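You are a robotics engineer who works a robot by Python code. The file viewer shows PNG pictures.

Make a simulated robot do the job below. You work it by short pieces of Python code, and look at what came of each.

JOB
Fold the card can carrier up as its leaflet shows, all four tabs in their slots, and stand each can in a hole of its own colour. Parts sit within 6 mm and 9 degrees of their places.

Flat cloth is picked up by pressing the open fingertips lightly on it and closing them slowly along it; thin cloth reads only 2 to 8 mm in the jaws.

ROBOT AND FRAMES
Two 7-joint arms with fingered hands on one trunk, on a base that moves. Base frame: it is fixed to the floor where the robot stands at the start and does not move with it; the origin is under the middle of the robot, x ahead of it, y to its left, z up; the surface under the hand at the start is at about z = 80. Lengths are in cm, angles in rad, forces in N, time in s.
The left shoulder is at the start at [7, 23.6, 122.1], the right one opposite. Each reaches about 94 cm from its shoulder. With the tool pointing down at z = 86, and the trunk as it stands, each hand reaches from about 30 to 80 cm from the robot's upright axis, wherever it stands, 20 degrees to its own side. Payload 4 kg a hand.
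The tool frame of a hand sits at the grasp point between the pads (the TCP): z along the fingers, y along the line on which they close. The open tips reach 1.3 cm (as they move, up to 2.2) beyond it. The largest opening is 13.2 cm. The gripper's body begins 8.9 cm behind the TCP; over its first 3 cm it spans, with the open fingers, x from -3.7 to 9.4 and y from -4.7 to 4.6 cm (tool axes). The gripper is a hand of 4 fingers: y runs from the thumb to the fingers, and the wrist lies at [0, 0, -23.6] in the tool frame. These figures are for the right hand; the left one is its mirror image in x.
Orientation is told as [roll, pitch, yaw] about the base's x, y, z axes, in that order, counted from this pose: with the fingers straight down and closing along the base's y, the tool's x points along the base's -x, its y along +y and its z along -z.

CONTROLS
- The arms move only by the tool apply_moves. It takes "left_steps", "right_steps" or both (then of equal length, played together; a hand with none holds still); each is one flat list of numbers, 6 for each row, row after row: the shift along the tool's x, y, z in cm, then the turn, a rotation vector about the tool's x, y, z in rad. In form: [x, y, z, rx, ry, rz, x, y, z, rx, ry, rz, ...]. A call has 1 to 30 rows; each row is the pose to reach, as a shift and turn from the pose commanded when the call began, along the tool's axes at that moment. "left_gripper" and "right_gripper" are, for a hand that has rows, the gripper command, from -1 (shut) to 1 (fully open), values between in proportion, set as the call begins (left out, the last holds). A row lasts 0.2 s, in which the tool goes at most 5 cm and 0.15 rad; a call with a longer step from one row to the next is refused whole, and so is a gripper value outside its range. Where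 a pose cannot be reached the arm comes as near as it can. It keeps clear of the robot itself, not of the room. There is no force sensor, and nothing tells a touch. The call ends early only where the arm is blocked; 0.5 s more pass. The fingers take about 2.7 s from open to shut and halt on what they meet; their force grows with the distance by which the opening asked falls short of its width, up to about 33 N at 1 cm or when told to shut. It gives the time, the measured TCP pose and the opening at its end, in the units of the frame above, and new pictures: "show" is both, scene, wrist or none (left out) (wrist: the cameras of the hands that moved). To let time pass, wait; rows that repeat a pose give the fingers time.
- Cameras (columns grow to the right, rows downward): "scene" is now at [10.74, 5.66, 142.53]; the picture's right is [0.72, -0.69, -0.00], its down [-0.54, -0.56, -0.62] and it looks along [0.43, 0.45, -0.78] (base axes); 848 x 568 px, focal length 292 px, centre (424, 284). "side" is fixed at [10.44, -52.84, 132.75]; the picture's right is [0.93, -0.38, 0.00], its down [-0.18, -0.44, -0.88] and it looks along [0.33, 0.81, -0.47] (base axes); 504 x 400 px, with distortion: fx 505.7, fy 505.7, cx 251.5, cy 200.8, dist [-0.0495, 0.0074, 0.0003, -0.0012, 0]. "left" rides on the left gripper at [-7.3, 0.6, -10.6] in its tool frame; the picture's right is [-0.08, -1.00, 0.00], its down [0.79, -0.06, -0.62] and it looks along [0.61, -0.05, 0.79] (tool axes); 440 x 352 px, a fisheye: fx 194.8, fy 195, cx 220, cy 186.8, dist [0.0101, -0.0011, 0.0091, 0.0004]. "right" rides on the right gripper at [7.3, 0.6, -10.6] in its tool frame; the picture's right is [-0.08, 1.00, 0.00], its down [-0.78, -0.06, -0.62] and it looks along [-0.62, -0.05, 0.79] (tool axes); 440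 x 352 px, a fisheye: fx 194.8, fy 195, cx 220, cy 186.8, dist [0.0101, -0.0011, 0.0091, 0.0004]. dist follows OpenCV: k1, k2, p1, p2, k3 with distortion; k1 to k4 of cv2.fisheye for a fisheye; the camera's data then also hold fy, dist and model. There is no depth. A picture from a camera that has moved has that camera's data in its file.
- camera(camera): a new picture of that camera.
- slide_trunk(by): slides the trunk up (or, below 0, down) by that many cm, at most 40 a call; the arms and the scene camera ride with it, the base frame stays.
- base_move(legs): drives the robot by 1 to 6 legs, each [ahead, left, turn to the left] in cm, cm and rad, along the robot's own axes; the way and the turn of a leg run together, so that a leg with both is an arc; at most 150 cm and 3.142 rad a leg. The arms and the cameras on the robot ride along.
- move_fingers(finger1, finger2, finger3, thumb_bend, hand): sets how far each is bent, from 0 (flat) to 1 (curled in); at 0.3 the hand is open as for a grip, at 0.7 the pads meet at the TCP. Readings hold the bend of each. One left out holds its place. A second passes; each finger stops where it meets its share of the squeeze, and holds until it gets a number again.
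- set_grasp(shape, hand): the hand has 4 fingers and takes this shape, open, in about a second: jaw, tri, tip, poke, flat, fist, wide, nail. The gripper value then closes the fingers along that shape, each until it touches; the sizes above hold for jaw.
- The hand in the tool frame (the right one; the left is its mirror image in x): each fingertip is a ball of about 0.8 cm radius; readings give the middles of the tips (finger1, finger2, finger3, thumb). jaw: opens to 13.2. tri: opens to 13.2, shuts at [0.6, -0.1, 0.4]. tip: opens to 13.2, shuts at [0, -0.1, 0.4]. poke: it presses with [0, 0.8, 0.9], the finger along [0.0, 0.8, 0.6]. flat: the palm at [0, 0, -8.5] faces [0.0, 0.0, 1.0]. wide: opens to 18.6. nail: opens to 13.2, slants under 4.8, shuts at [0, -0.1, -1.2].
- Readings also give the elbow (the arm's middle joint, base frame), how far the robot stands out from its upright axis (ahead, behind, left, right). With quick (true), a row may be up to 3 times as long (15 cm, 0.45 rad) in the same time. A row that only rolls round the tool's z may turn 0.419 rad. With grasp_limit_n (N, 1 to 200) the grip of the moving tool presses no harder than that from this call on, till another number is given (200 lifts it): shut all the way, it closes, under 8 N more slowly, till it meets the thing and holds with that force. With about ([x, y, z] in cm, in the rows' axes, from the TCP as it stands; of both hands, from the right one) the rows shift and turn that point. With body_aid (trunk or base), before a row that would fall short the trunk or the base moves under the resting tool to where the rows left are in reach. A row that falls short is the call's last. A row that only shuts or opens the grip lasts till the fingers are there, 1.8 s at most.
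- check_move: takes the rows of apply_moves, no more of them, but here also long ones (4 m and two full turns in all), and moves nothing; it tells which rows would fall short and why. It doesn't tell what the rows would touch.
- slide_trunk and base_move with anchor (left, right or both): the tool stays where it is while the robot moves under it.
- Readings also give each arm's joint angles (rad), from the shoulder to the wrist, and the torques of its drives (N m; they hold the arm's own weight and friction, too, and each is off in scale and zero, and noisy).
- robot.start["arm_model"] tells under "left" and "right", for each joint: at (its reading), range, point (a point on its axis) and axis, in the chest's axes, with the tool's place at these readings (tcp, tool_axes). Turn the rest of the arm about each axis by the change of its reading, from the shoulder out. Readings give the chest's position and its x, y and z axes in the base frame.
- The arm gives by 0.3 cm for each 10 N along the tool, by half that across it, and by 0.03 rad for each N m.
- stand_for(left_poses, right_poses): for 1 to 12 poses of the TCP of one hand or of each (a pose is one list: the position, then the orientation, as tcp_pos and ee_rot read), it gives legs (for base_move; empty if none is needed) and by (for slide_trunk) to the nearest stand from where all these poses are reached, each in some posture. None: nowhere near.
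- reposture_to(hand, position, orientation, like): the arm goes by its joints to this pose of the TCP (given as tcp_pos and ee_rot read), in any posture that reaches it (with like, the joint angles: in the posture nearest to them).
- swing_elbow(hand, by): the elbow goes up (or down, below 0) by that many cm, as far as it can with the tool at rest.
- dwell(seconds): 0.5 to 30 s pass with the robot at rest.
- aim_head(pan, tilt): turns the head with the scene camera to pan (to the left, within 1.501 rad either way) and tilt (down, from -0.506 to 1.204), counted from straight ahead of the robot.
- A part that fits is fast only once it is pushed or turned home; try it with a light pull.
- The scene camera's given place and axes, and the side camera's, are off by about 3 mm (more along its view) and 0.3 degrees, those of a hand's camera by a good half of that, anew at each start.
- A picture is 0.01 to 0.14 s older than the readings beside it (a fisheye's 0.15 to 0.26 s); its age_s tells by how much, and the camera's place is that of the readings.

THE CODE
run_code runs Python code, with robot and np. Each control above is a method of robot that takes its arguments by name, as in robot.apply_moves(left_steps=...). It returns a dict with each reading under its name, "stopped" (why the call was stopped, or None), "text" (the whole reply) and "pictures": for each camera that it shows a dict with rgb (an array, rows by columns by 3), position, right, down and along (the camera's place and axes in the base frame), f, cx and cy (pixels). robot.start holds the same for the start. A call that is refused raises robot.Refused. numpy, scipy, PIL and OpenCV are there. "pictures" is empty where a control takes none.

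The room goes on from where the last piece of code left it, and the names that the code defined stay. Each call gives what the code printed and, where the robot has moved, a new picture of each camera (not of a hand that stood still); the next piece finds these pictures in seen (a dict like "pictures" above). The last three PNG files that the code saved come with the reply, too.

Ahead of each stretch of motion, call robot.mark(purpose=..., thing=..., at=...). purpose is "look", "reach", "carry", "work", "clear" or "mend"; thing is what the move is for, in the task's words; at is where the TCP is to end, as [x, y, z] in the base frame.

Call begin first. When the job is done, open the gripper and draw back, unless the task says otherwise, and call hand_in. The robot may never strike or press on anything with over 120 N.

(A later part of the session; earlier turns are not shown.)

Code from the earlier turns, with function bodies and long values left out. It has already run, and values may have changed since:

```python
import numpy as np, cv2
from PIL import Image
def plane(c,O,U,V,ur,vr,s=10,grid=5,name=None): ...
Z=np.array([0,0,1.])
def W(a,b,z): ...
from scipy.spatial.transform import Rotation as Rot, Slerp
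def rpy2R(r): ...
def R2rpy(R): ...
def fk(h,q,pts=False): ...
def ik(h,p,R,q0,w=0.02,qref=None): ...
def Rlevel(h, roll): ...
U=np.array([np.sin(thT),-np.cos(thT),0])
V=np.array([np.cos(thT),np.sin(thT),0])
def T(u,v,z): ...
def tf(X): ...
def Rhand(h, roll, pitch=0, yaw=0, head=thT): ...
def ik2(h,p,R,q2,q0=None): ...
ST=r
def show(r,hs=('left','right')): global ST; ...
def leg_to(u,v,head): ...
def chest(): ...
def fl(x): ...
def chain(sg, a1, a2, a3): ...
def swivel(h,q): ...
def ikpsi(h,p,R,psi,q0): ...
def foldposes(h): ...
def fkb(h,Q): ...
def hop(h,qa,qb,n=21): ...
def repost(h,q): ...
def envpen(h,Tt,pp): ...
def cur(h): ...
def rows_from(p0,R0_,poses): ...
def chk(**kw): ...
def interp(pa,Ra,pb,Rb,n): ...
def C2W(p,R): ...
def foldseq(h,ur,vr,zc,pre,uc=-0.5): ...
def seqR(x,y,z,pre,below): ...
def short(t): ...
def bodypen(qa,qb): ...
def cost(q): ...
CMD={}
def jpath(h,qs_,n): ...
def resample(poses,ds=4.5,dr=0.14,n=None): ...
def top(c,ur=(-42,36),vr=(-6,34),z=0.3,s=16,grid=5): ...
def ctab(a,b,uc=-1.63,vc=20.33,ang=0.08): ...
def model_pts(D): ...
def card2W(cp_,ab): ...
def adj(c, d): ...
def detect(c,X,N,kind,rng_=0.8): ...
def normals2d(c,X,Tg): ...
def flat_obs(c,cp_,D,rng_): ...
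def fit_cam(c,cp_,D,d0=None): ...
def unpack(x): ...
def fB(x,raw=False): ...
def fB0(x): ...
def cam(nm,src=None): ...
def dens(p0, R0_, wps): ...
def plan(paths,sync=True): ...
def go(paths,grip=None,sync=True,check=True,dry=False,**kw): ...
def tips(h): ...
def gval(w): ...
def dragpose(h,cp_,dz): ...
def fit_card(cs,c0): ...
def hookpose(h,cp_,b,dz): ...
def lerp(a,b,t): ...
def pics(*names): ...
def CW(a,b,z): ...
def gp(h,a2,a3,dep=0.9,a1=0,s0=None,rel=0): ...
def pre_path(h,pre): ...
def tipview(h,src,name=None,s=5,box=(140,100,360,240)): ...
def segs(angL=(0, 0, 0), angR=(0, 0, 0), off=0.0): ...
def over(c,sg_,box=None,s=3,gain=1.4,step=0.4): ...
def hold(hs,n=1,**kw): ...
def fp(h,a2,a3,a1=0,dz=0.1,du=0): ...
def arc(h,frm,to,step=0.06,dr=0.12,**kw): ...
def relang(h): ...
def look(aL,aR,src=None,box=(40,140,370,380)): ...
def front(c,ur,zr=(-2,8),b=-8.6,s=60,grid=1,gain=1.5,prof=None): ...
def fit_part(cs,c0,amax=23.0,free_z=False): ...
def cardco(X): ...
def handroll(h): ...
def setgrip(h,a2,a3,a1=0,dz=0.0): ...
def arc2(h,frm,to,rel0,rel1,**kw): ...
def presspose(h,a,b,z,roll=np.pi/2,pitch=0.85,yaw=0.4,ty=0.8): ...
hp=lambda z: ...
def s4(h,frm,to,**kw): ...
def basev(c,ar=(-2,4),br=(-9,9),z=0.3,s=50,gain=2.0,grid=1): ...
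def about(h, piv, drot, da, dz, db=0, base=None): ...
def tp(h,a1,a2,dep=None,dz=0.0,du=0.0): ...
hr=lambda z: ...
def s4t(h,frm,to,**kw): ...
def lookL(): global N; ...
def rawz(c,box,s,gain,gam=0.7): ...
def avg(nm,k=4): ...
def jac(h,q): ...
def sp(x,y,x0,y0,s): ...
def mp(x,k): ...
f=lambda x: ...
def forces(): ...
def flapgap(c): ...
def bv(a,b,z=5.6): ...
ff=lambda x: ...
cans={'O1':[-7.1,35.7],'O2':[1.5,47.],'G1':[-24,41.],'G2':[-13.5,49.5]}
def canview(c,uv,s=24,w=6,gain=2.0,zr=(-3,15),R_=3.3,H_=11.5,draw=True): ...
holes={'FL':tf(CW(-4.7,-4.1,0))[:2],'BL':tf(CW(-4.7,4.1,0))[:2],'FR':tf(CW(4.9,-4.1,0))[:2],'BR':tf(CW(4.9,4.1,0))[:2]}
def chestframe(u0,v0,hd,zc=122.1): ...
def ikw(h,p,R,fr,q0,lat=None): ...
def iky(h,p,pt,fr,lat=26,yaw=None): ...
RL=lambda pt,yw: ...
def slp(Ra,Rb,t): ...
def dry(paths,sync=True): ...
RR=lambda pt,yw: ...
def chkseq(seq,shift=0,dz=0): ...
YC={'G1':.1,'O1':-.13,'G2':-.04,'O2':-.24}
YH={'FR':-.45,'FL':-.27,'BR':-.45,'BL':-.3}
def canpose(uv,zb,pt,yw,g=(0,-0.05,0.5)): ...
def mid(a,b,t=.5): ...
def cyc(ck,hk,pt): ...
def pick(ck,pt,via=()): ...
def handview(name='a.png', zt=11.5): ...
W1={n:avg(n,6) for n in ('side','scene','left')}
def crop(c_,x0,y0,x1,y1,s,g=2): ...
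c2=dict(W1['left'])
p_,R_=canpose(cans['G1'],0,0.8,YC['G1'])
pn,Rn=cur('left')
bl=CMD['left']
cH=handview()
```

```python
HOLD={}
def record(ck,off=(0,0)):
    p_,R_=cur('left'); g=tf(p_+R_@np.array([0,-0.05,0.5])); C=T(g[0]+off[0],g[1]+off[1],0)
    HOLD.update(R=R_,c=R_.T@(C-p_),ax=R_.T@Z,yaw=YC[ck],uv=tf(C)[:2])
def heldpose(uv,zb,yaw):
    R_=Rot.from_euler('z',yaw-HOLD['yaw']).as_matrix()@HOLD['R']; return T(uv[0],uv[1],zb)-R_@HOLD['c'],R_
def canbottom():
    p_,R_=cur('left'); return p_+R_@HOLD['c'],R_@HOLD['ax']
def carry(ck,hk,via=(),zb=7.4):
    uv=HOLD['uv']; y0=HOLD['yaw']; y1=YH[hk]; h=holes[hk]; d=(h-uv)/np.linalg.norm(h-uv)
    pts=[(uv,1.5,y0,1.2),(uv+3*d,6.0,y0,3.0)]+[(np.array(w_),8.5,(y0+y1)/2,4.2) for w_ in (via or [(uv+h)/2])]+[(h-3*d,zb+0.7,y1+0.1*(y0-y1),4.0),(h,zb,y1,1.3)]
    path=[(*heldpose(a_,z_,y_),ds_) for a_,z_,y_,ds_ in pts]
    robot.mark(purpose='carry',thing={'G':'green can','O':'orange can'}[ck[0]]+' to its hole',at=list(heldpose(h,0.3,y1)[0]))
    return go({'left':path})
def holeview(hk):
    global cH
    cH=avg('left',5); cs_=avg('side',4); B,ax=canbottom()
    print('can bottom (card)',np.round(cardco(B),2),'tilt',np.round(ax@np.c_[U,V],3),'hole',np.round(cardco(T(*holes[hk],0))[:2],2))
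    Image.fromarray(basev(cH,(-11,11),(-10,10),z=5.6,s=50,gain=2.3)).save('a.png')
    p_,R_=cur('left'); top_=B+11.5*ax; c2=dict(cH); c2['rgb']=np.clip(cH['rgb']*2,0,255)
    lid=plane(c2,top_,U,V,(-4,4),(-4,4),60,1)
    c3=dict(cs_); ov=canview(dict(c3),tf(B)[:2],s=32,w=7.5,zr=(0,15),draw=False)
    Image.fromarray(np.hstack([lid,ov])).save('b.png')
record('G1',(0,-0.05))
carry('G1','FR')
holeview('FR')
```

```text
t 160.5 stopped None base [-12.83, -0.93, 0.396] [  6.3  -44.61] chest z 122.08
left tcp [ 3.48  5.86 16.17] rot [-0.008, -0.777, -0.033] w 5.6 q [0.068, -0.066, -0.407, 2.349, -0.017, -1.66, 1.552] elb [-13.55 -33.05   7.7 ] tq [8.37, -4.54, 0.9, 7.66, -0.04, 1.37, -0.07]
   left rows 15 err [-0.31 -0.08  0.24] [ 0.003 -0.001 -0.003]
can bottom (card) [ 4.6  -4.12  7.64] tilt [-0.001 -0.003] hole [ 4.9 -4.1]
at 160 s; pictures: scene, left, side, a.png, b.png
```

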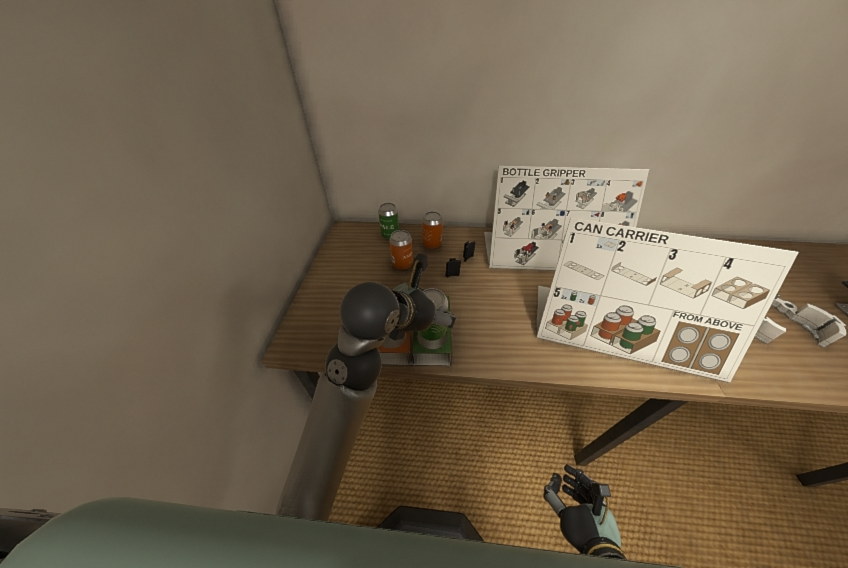

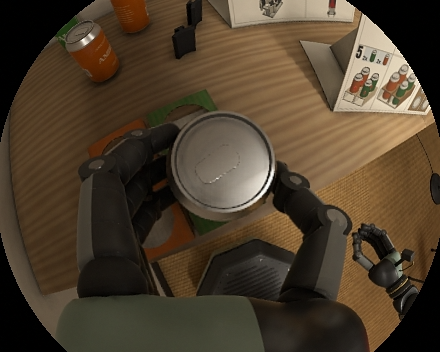

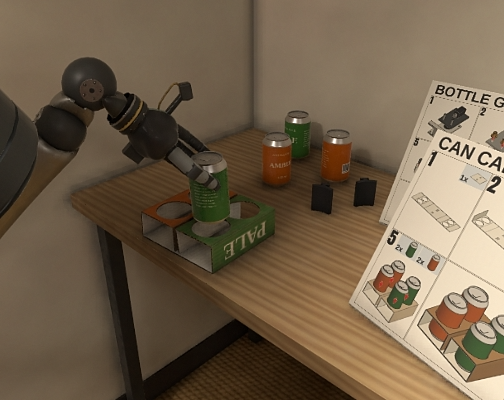

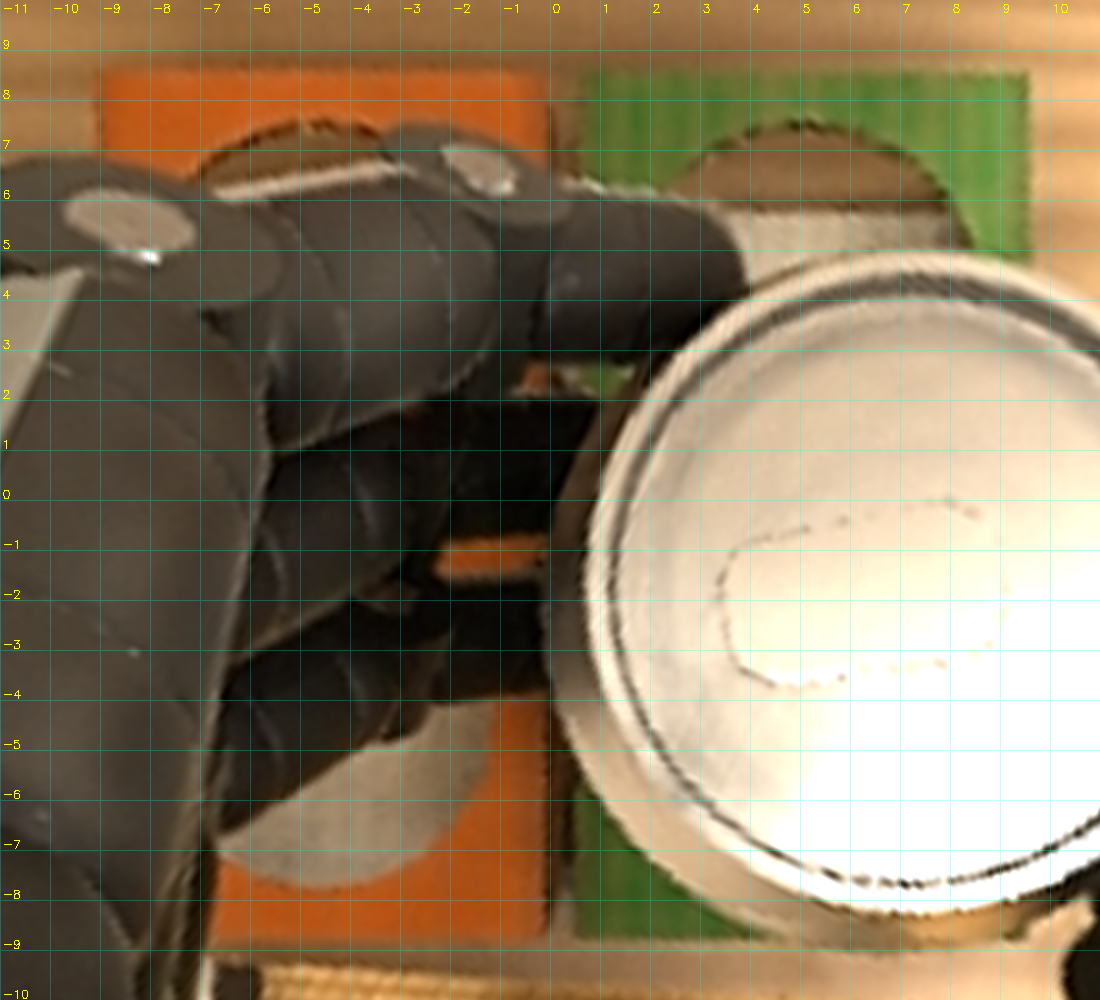

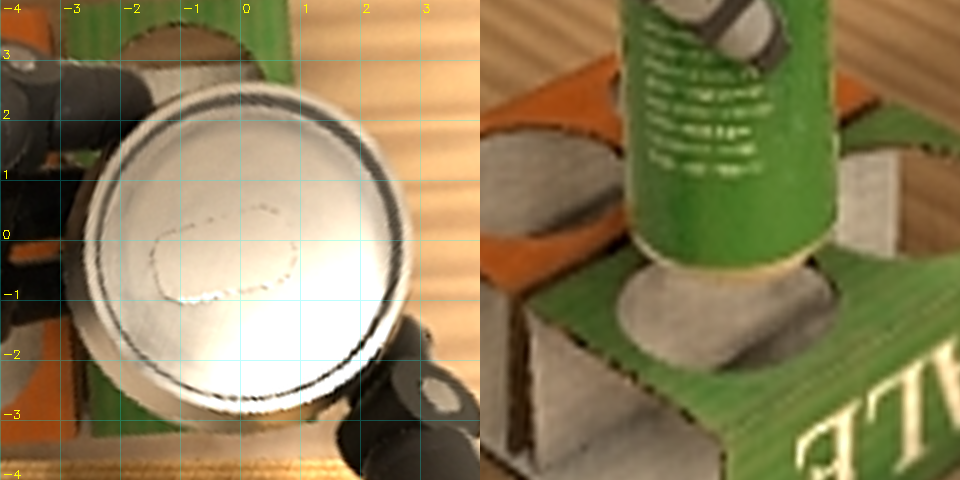

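```python
def align(hk,name='c.png'):
    B,ax=canbottom(); ims=[]
    for nm in ('side','scene'):
        c_=avg(nm,8); h=holes[hk]; C=T(h[0],h[1],0); d=C-np.asarray(c_['position']); d[2]=0; d/=np.linalg.norm(d); e=np.array([d[1],-d[0],0])
        c2=dict(c_); c2['rgb']=np.clip(c_['rgb']*2.2,0,255)
        ims.append(plane(c2,C,e,Z,(-6,6),(0,20),50,1)); print(nm,'right =',np.round(e@np.c_[U,V],2),'pred offset',round((B-C)@e,2))
    Image.fromarray(np.hstack(ims)).save(name)
align('FR')
```

```text
side right = [0.64 0.76] pred offset -0.23
scene right = [1.   0.05] pred offset -0.3
at 160 s; pictures: c.png
```

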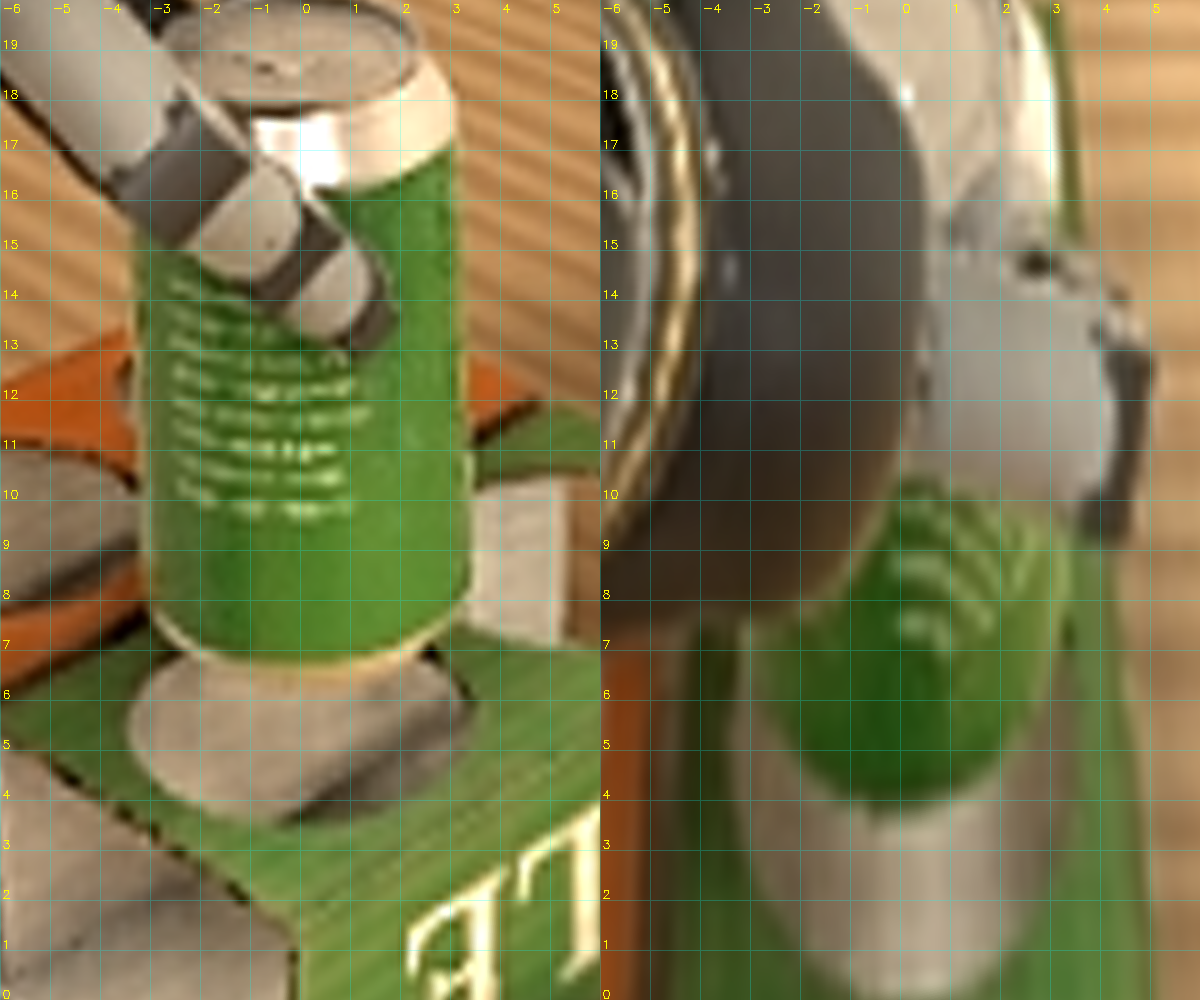

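```python
def retilt(tu,tv):
    # the can's axis as seen now; keep its centre at grasp height
    p_,R_=cur('left'); B,ax=canbottom(); G=B+8.2*ax; a2=Z+tu*U+tv*V; a2/=np.linalg.norm(a2)
    HOLD['ax']=R_.T@a2; HOLD['c']=R_.T@(G-8.2*a2-p_)
    a0=HOLD['R']@HOLD['ax']; w_=np.cross(a0,Z); HOLD['R']=Rot.from_rotvec(w_).as_matrix()@HOLD['R']
def stepto(hk,zbs,comp=True):
    # aim the can at the hole; carry over the present tracking error sideways
    e=tf(cur('left')[0])-tf(CMD['left'][0]) if comp else np.zeros(3)
    path=[(*heldpose(holes[hk]-e[:2]*comp,z_,YH[hk]),ds_) for z_,ds_ in zbs]
    r=go({'left':path},sync=False); B,ax=canbottom()
    print('can bottom-hole',np.round(tf(B)[:2]-holes[hk],2),'z',round(tf(B)[2],2),'tilt',np.round(ax@np.c_[U,V],3)); return r
retilt(0.005,-0.04)
holes['FR']=tf(CW(4.97,-4.15,0))[:2]
stepto('FR',[(5.9,0.7)],comp=0.7)
align('FR')
```

```text
t 161.5 stopped None base [-12.83, -0.93, 0.396] [  6.3  -44.61] chest z 122.08
left tcp [ 4.02  5.89 14.57] rot [-0.033, -0.745, -0.018] w 5.6 q [0.052, -0.082, -0.4, 2.316, -0.007, -1.653, 1.534] elb [-13.03 -33.62   7.6 ] tq [8.59, -4.13, 0.54, 8.07, -0.17, 1.5, 0.01]
   left rows 3 err [-0.05 -0.07  0.13] [ 0.003  0.002 -0.005]
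can bottom-hole [0.15 0.01] z 6.03 tilt [ 0.002 -0.003]
side right = [0.64 0.76] pred offset 0.11
scene right = [1.   0.05] pred offset 0.15
at 161 s; pictures: scene, left, side, c.png
```

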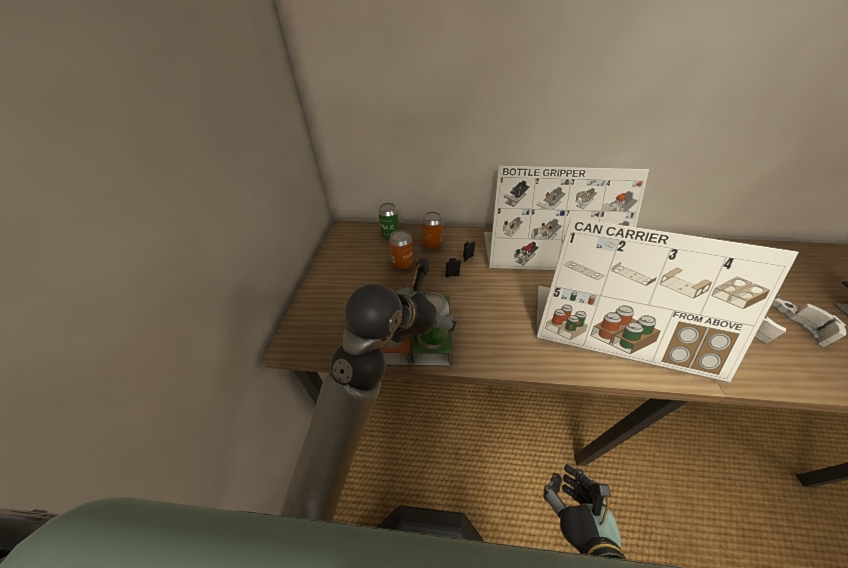

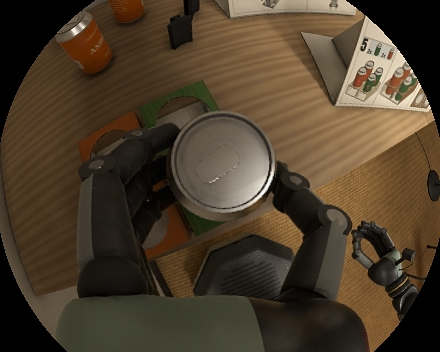

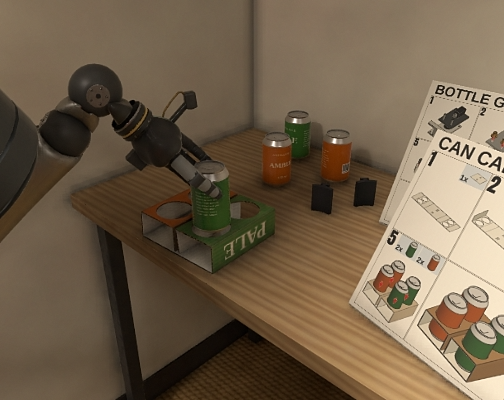

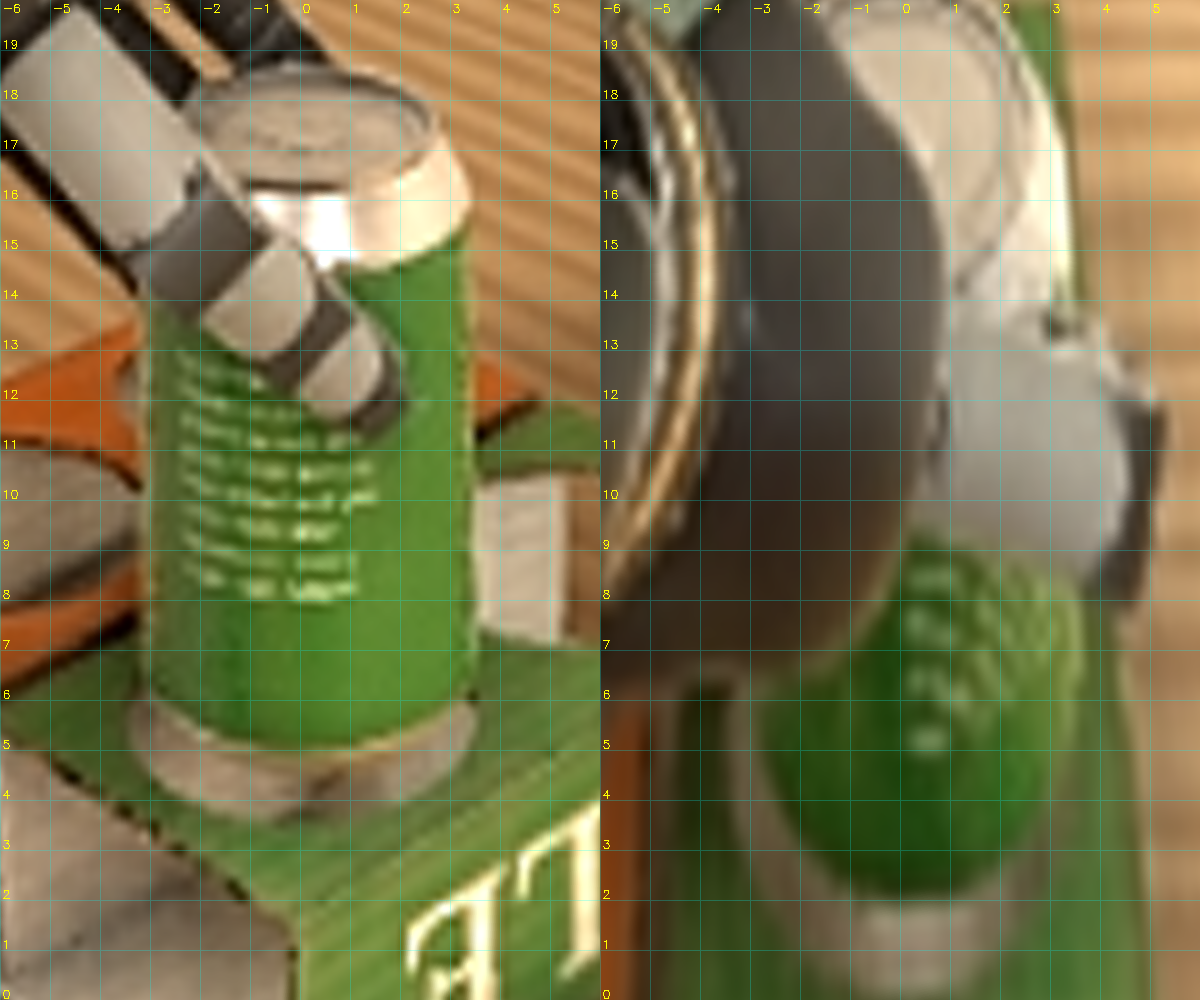

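```python
stepto('FR',[(4.6,0.55),(1.2,1.3),(0.15,0.5)],comp=0.5)
align('FR'); forces()
```

```text
t 163.4 stopped None base [-12.83, -0.93, 0.396] [  6.3  -44.61] chest z 122.09
left tcp [3.75 5.75 8.9 ] rot [-0.03, -0.746, -0.019] w 5.6 q [-0.065, -0.047, -0.389, 2.255, 0.0, -1.468, 1.503] elb [-14.13 -37.53   7.16] tq [6.79, -3.38, 0.14, 7.51, -0.1, 0.85, 0.04]
   left rows 8 err [-0.13 -0.19  0.21] [ 0.005  0.003 -0.004]
can bottom-hole [-0.14 -0.11] z 0.36 tilt [ 0.003 -0.005]
side right = [0.64 0.76] pred offset -0.18
scene right = [1.   0.04] pred offset -0.15
left F [ 2.3  1.7 -0.5] tips [[2.72, -0.97, 9.94], [1.57, -2.28, 8.47], [1.1, -4.03, 6.9], [8.19, -6.22, 8.73]]
right F [-24.5 -46.2  39.2] tips [[33.8, -27.72, -8.06], [33.65, -29.14, -9.88], [33.64, -30.57, -11.62], [31.67, -29.16, -9.77]]
at 163 s; pictures: scene, left, side, c.png
```

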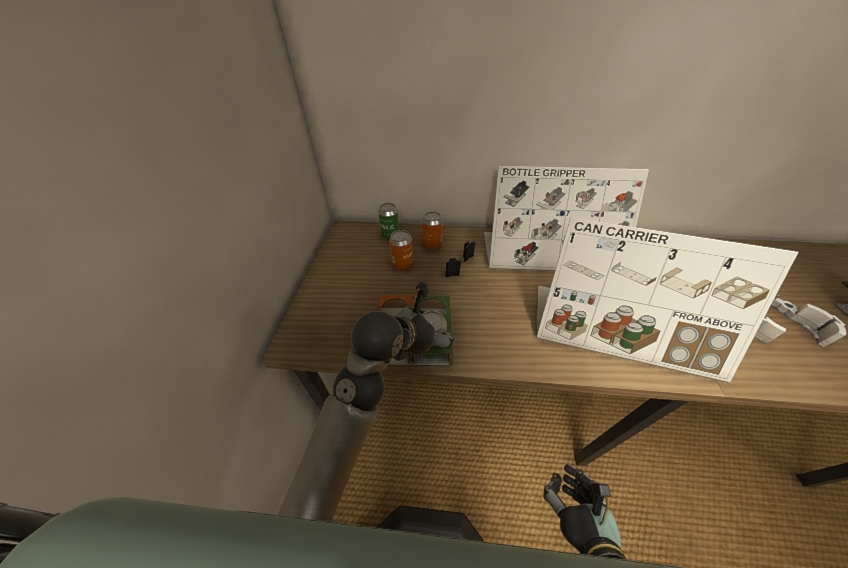

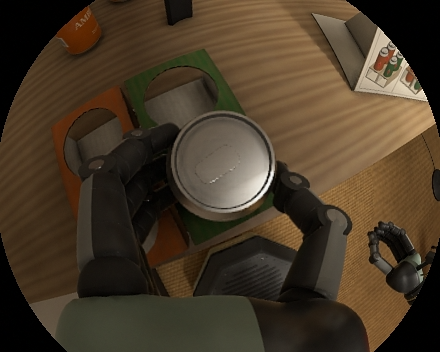

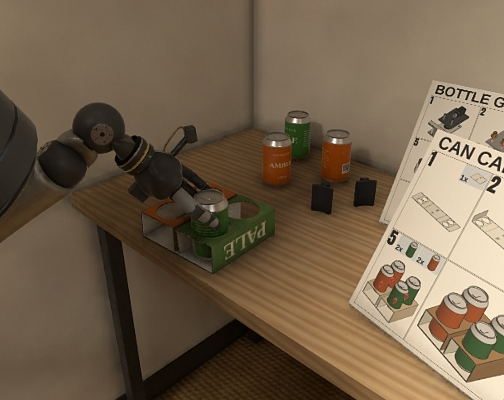

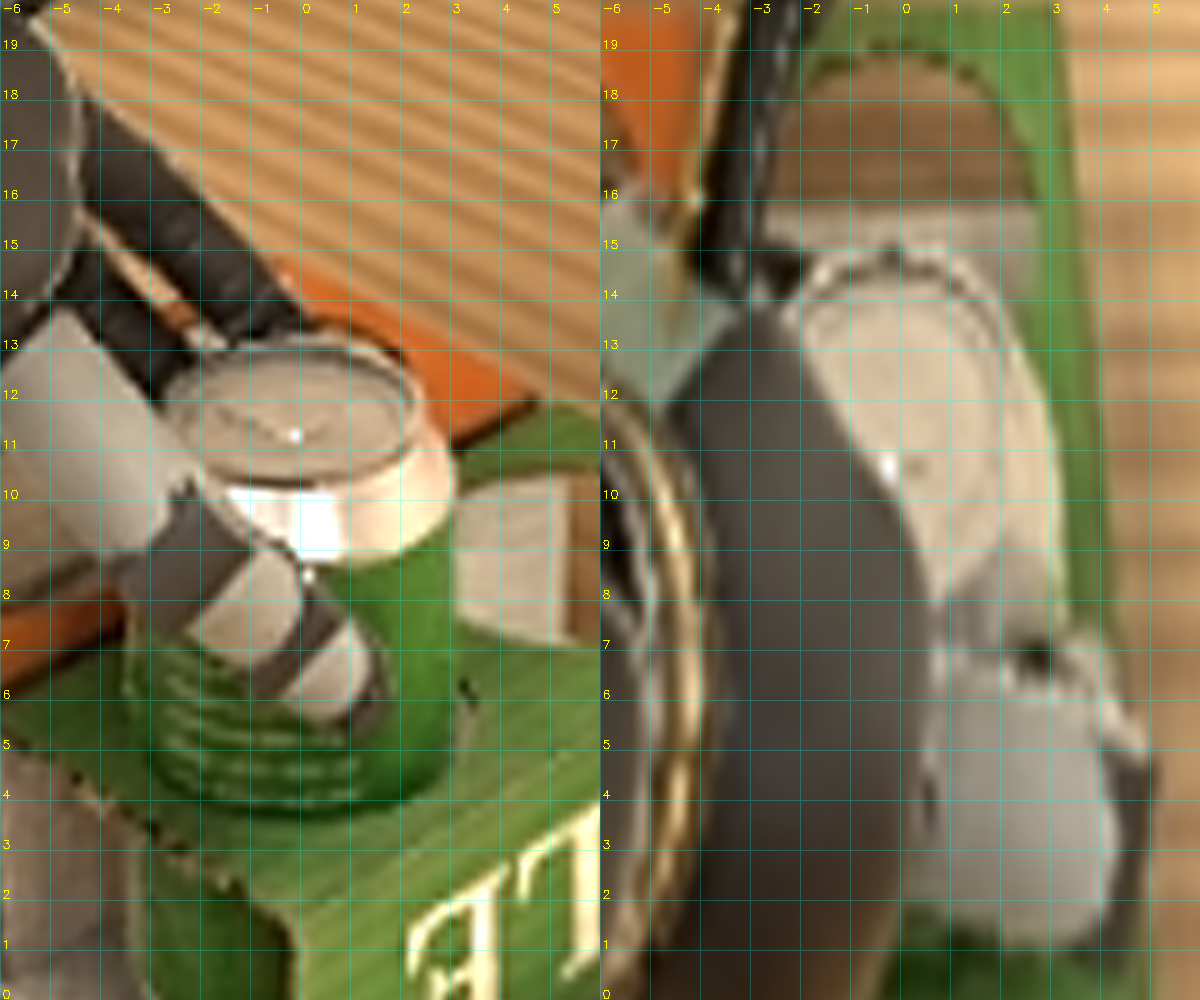

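```python
def release(w=8.4):
    p_,R_=cur('left'); robot.mark(purpose='clear',thing='let go of the can',at=list(p_+8*Z))
    hold(('left',),1,left_gripper=gval(w))
def toward(ck,pt,first=True,back=6.0):
    p0,R0_=cur('left'); p_,R_=canpose(cans[ck],0,pt,YC[ck]); pre_=p_-back*R_[:,2]
    up_=p0+8.0*Z; m_=(up_+pre_)/2; m_[2]=max(up_[2],pre_[2])+0.5
    robot.mark(purpose='reach',thing={'G':'green can','O':'orange can'}[ck[0]],at=list(p_))
    path=([(p0+2*Z,R0_,1.5),(up_,R0_,3.0)] if first else [])+[(m_,slp(R0_,R_,.6),4.2),(pre_-2*R_[:,2],R_,3.5),(pre_,R_,1.6)]
    return path
def seecan(ck,name='a.png'):
    c_=avg('left',4); c2=dict(c_); c2['rgb']=np.clip(c_['rgb']*2,0,255)
    im=plane(c2,T(*cans[ck],11.5),U,V,(-6,6),(-6,6),50,1)
    Image.fromarray(np.hstack([im,canview(avg('side',3),cans[ck],s=33.34,zr=(-3,15))[:600]])).save(name)
release()
cans['O1']=np.array([-7.45,36.35])
go({'left':toward('O1',0.8)})
seecan('O1')
cs=avg('side',6); csc=avg('scene',6)
Image.fromarray(np.hstack([crop(cs,130,160,290,290,5),crop(csc,350,270,480,400,5)])).save('b.png')
```

```text
t 165.7 stopped None base [-12.83, -0.93, 0.396] [  6.3  -44.61] chest z 122.08
left tcp [3.79 5.66 8.65] rot [-0.033, -0.745, -0.019] w 8.4 q [-0.068, -0.054, -0.384, 2.251, -0.002, -1.464, 1.496] elb [-14.09 -37.69   7.24] tq [5.42, -3.36, 0.53, 7.31, -0.22, 0.68, -0.04]
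t 168.6 stopped None base [-12.83, -0.93, 0.396] [  6.3  -44.61] chest z 122.08
left tcp [-8.42 32.16 13.11] rot [-0.008, -0.768, 0.285] w 8.41 q [0.576, -0.096, -0.077, 1.52, 0.098, -1.33, 1.452] elb [-13.19 -16.44  14.84] tq [17.31, -1.01, 0.43, 8.0, -0.16, 0.93, 0.0]
   left rows 12 err [-0.33  0.29  0.05] [-0.003 -0.005  0.003]
at 169 s; pictures: scene, left, side, a.png, b.png
```

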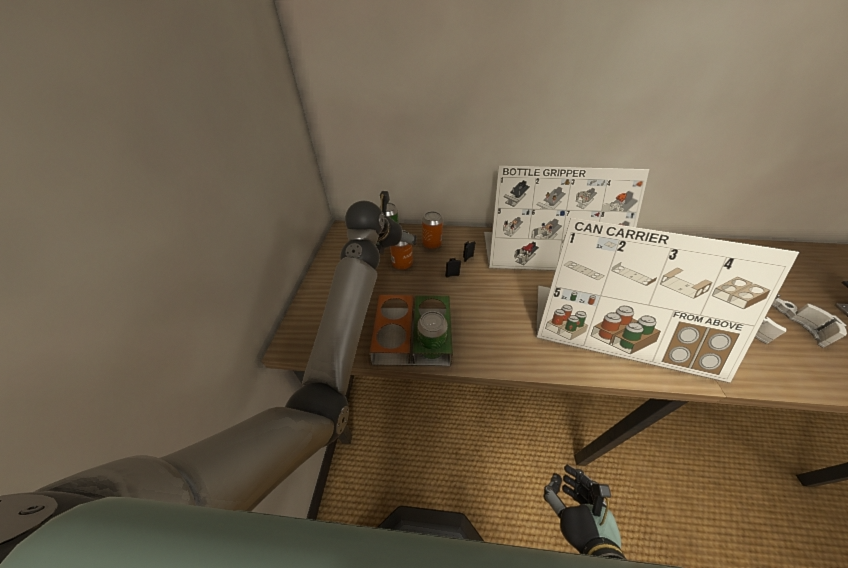

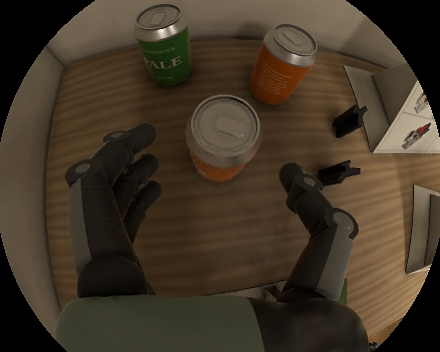

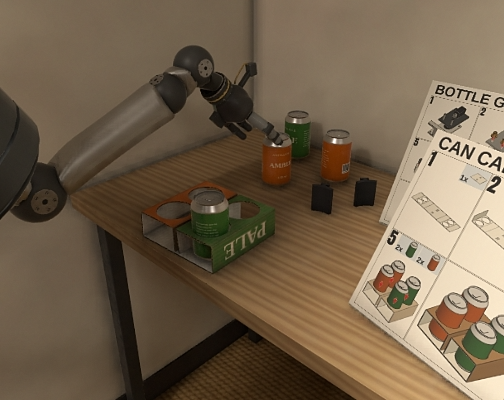

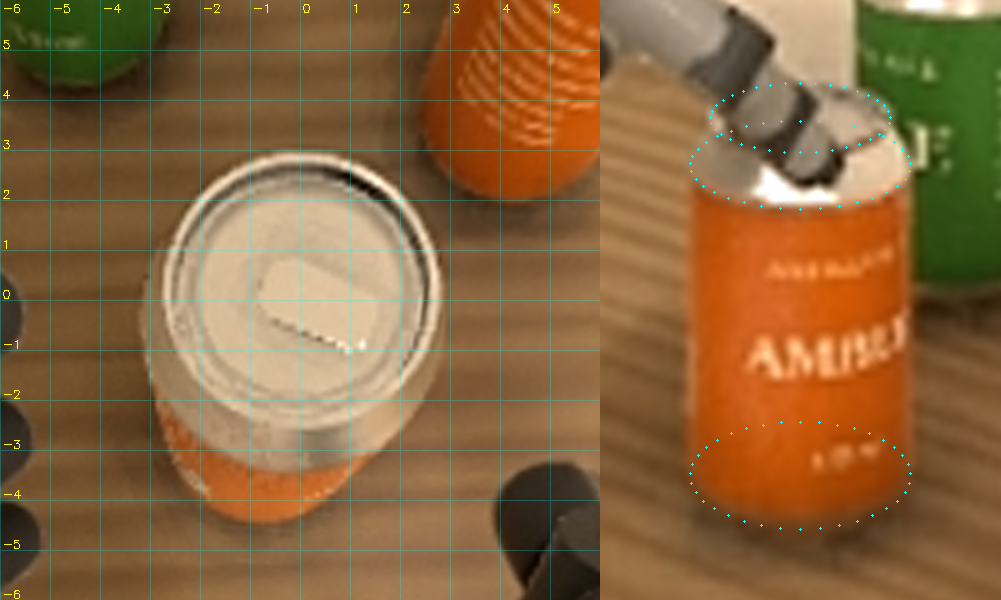

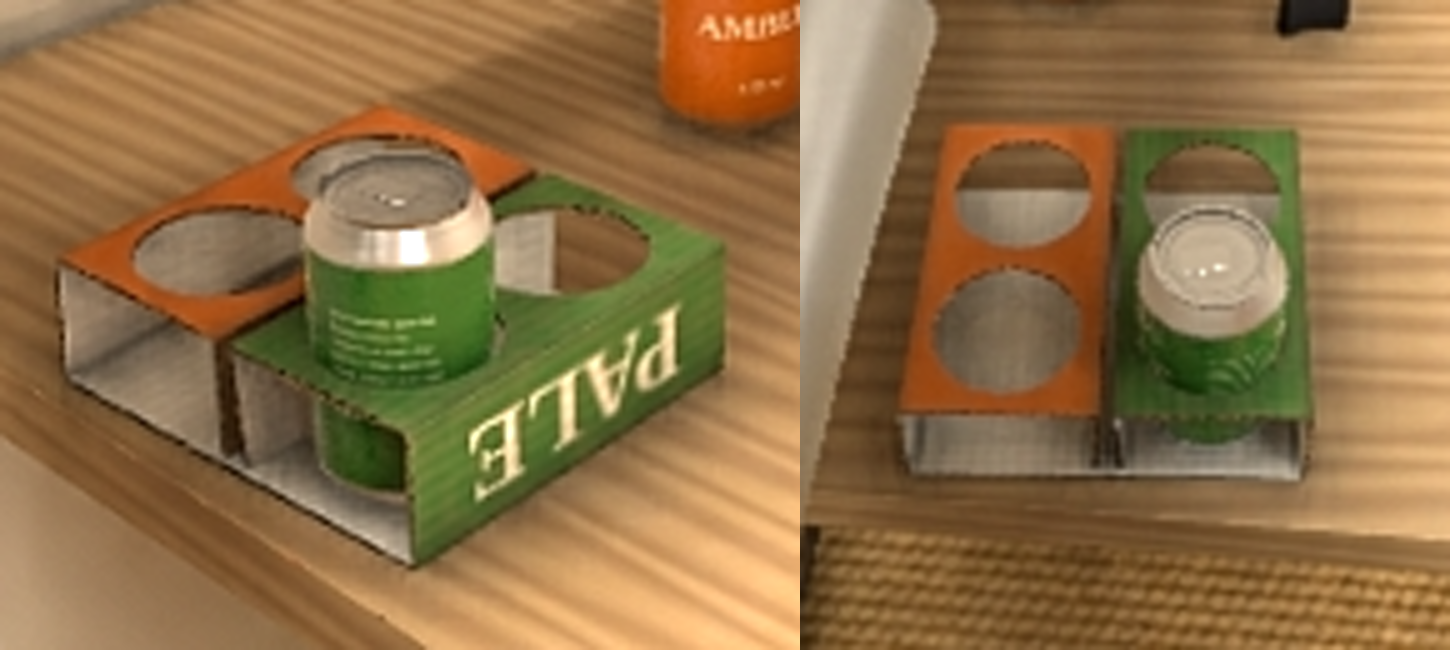

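```python
def slidein(ck,pt):
    p_,R_=canpose(cans[ck],0,pt,YC[ck]); e=(tf(cur('left')[0])-tf(CMD['left'][0]))*0.6; p_=p_-e[0]*U-e[1]*V
    return go({'left':[(p_-1.2*R_[:,2],R_,2.0),(p_,R_,0.8)]},sync=False)
cans['O1']=np.array([-7.43,36.5])
slidein('O1',0.8); cH=handview()
```

```text
t 170.0 stopped None base [-12.83, -0.93, 0.396] [  6.3  -44.61] chest z 122.16
left tcp [-7.6  36.06  8.77] rot [-0.008, -0.768, 0.285] w 8.41 q [0.644, -0.098, -0.066, 1.279, 0.052, -1.159, 1.496] elb [-13.3  -14.92  16.57] tq [18.67, -1.61, 0.45, 8.57, -0.09, 0.83, -0.02]
   left rows 4 err [-0.27  0.07  0.01] [-0.003 -0.005  0.003]
grasp point [-7.51 36.4   8.41]
at 170 s; pictures: scene, left, side, a.png
```

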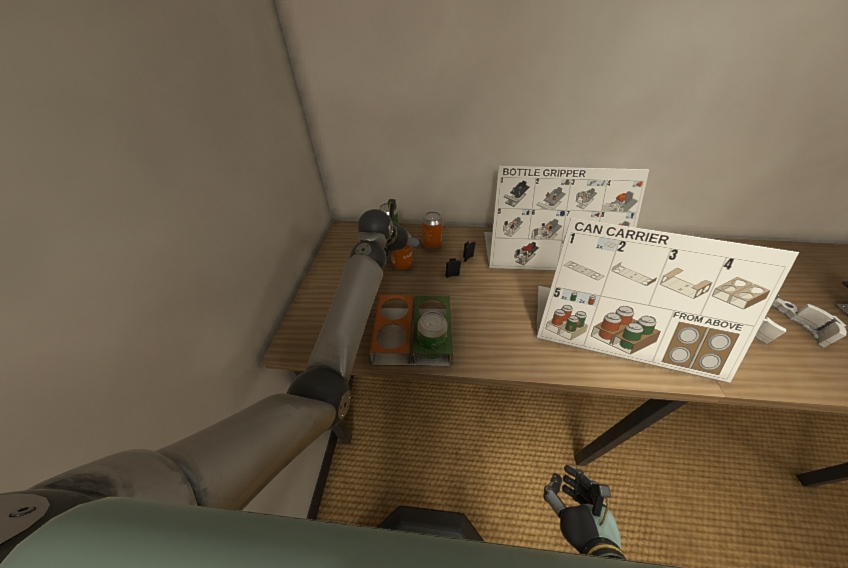

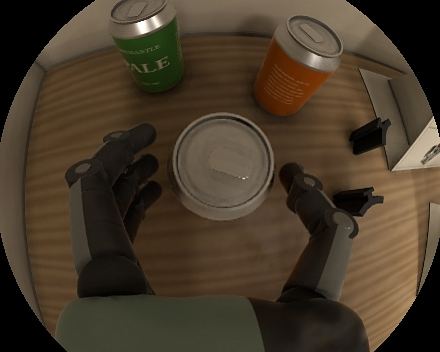

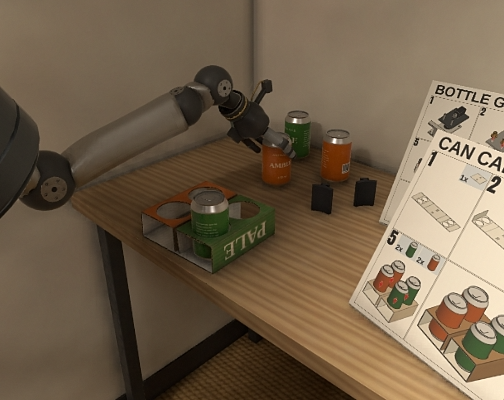

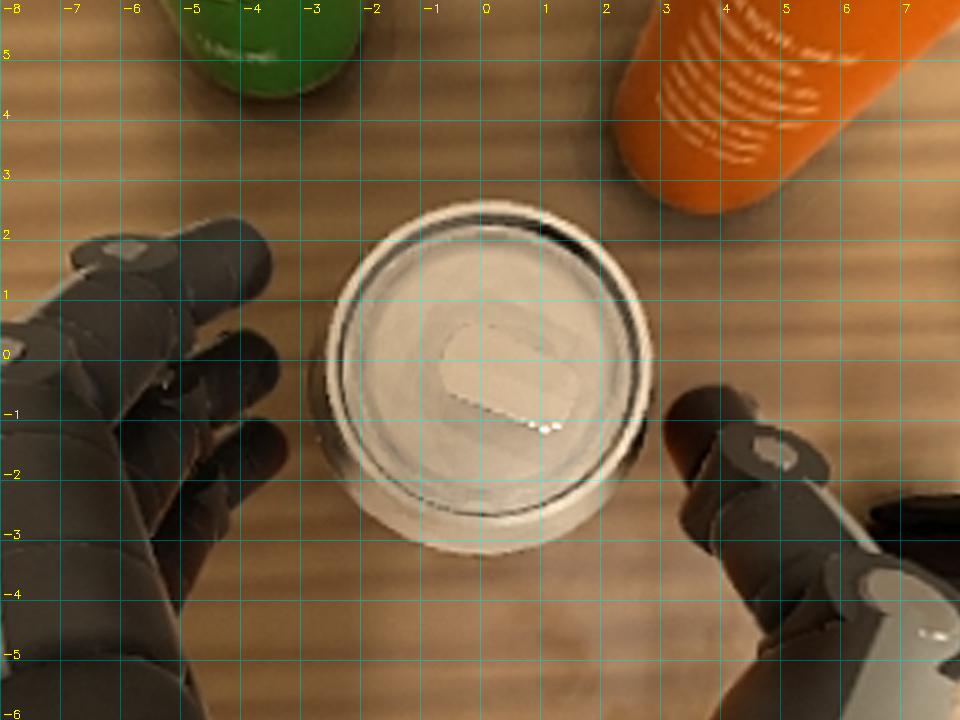

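```python
hold(('left',),1,left_gripper=-1.0,grasp_limit_n=22)
cH=handview('c.png'); print(ST['left_fingertips'])
assert 5.2<ST['left_grip_width']<6.8
record('O1',(0.05,-0.05))
holes['FL']=tf(CW(-4.68,-4.12,0))[:2]
carry('O1','FL',zb=7.0)
holeview('FL'); align('FL')
```

```text
t 172.9 stopped None base [-12.83, -0.93, 0.396] [  6.3  -44.61] chest z 122.16
left tcp [-7.61 36.14  8.95] rot [-0.004, -0.765, 0.284] w 5.66 q [0.641, -0.098, -0.07, 1.285, 0.054, -1.162, 1.496] elb [-13.3  -14.92  16.57] tq [20.69, -2.13, 0.42, 8.89, -0.22, 1.11, -0.01]
grasp point [-7.52 36.48  8.59]
[[-2.33, 3.33, 0.46], [0.02, 3.79, 0.57], [2.28, 3.41, 0.5], [-0.03, -3.91, 0.32]]
t 175.8 stopped None base [-12.83, -0.93, 0.396] [  6.3  -44.61] chest z 122.22
left tcp [-5.92  5.1  15.61] rot [0.003, -0.771, 0.137] w 5.66 q [-0.03, -0.019, -0.229, 2.459, 0.021, -1.665, 1.511] elb [-15.75 -36.15   7.36] tq [7.95, -1.71, 0.57, 7.78, -0.13, 1.39, 0.04]
   left rows 12 err [-0.15 -0.11 -0.34] [ 0.007  0.003 -0.002]
can bottom (card) [-4.85 -4.15  6.66] tilt [ 0.003 -0.007] hole [-4.68 -4.12]
side right = [0.58 0.81] pred offset -0.14
scene right = [0.96 0.29] pred offset -0.18
at 176 s; pictures: scene, left, side, a.png, b.png, c.png
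```

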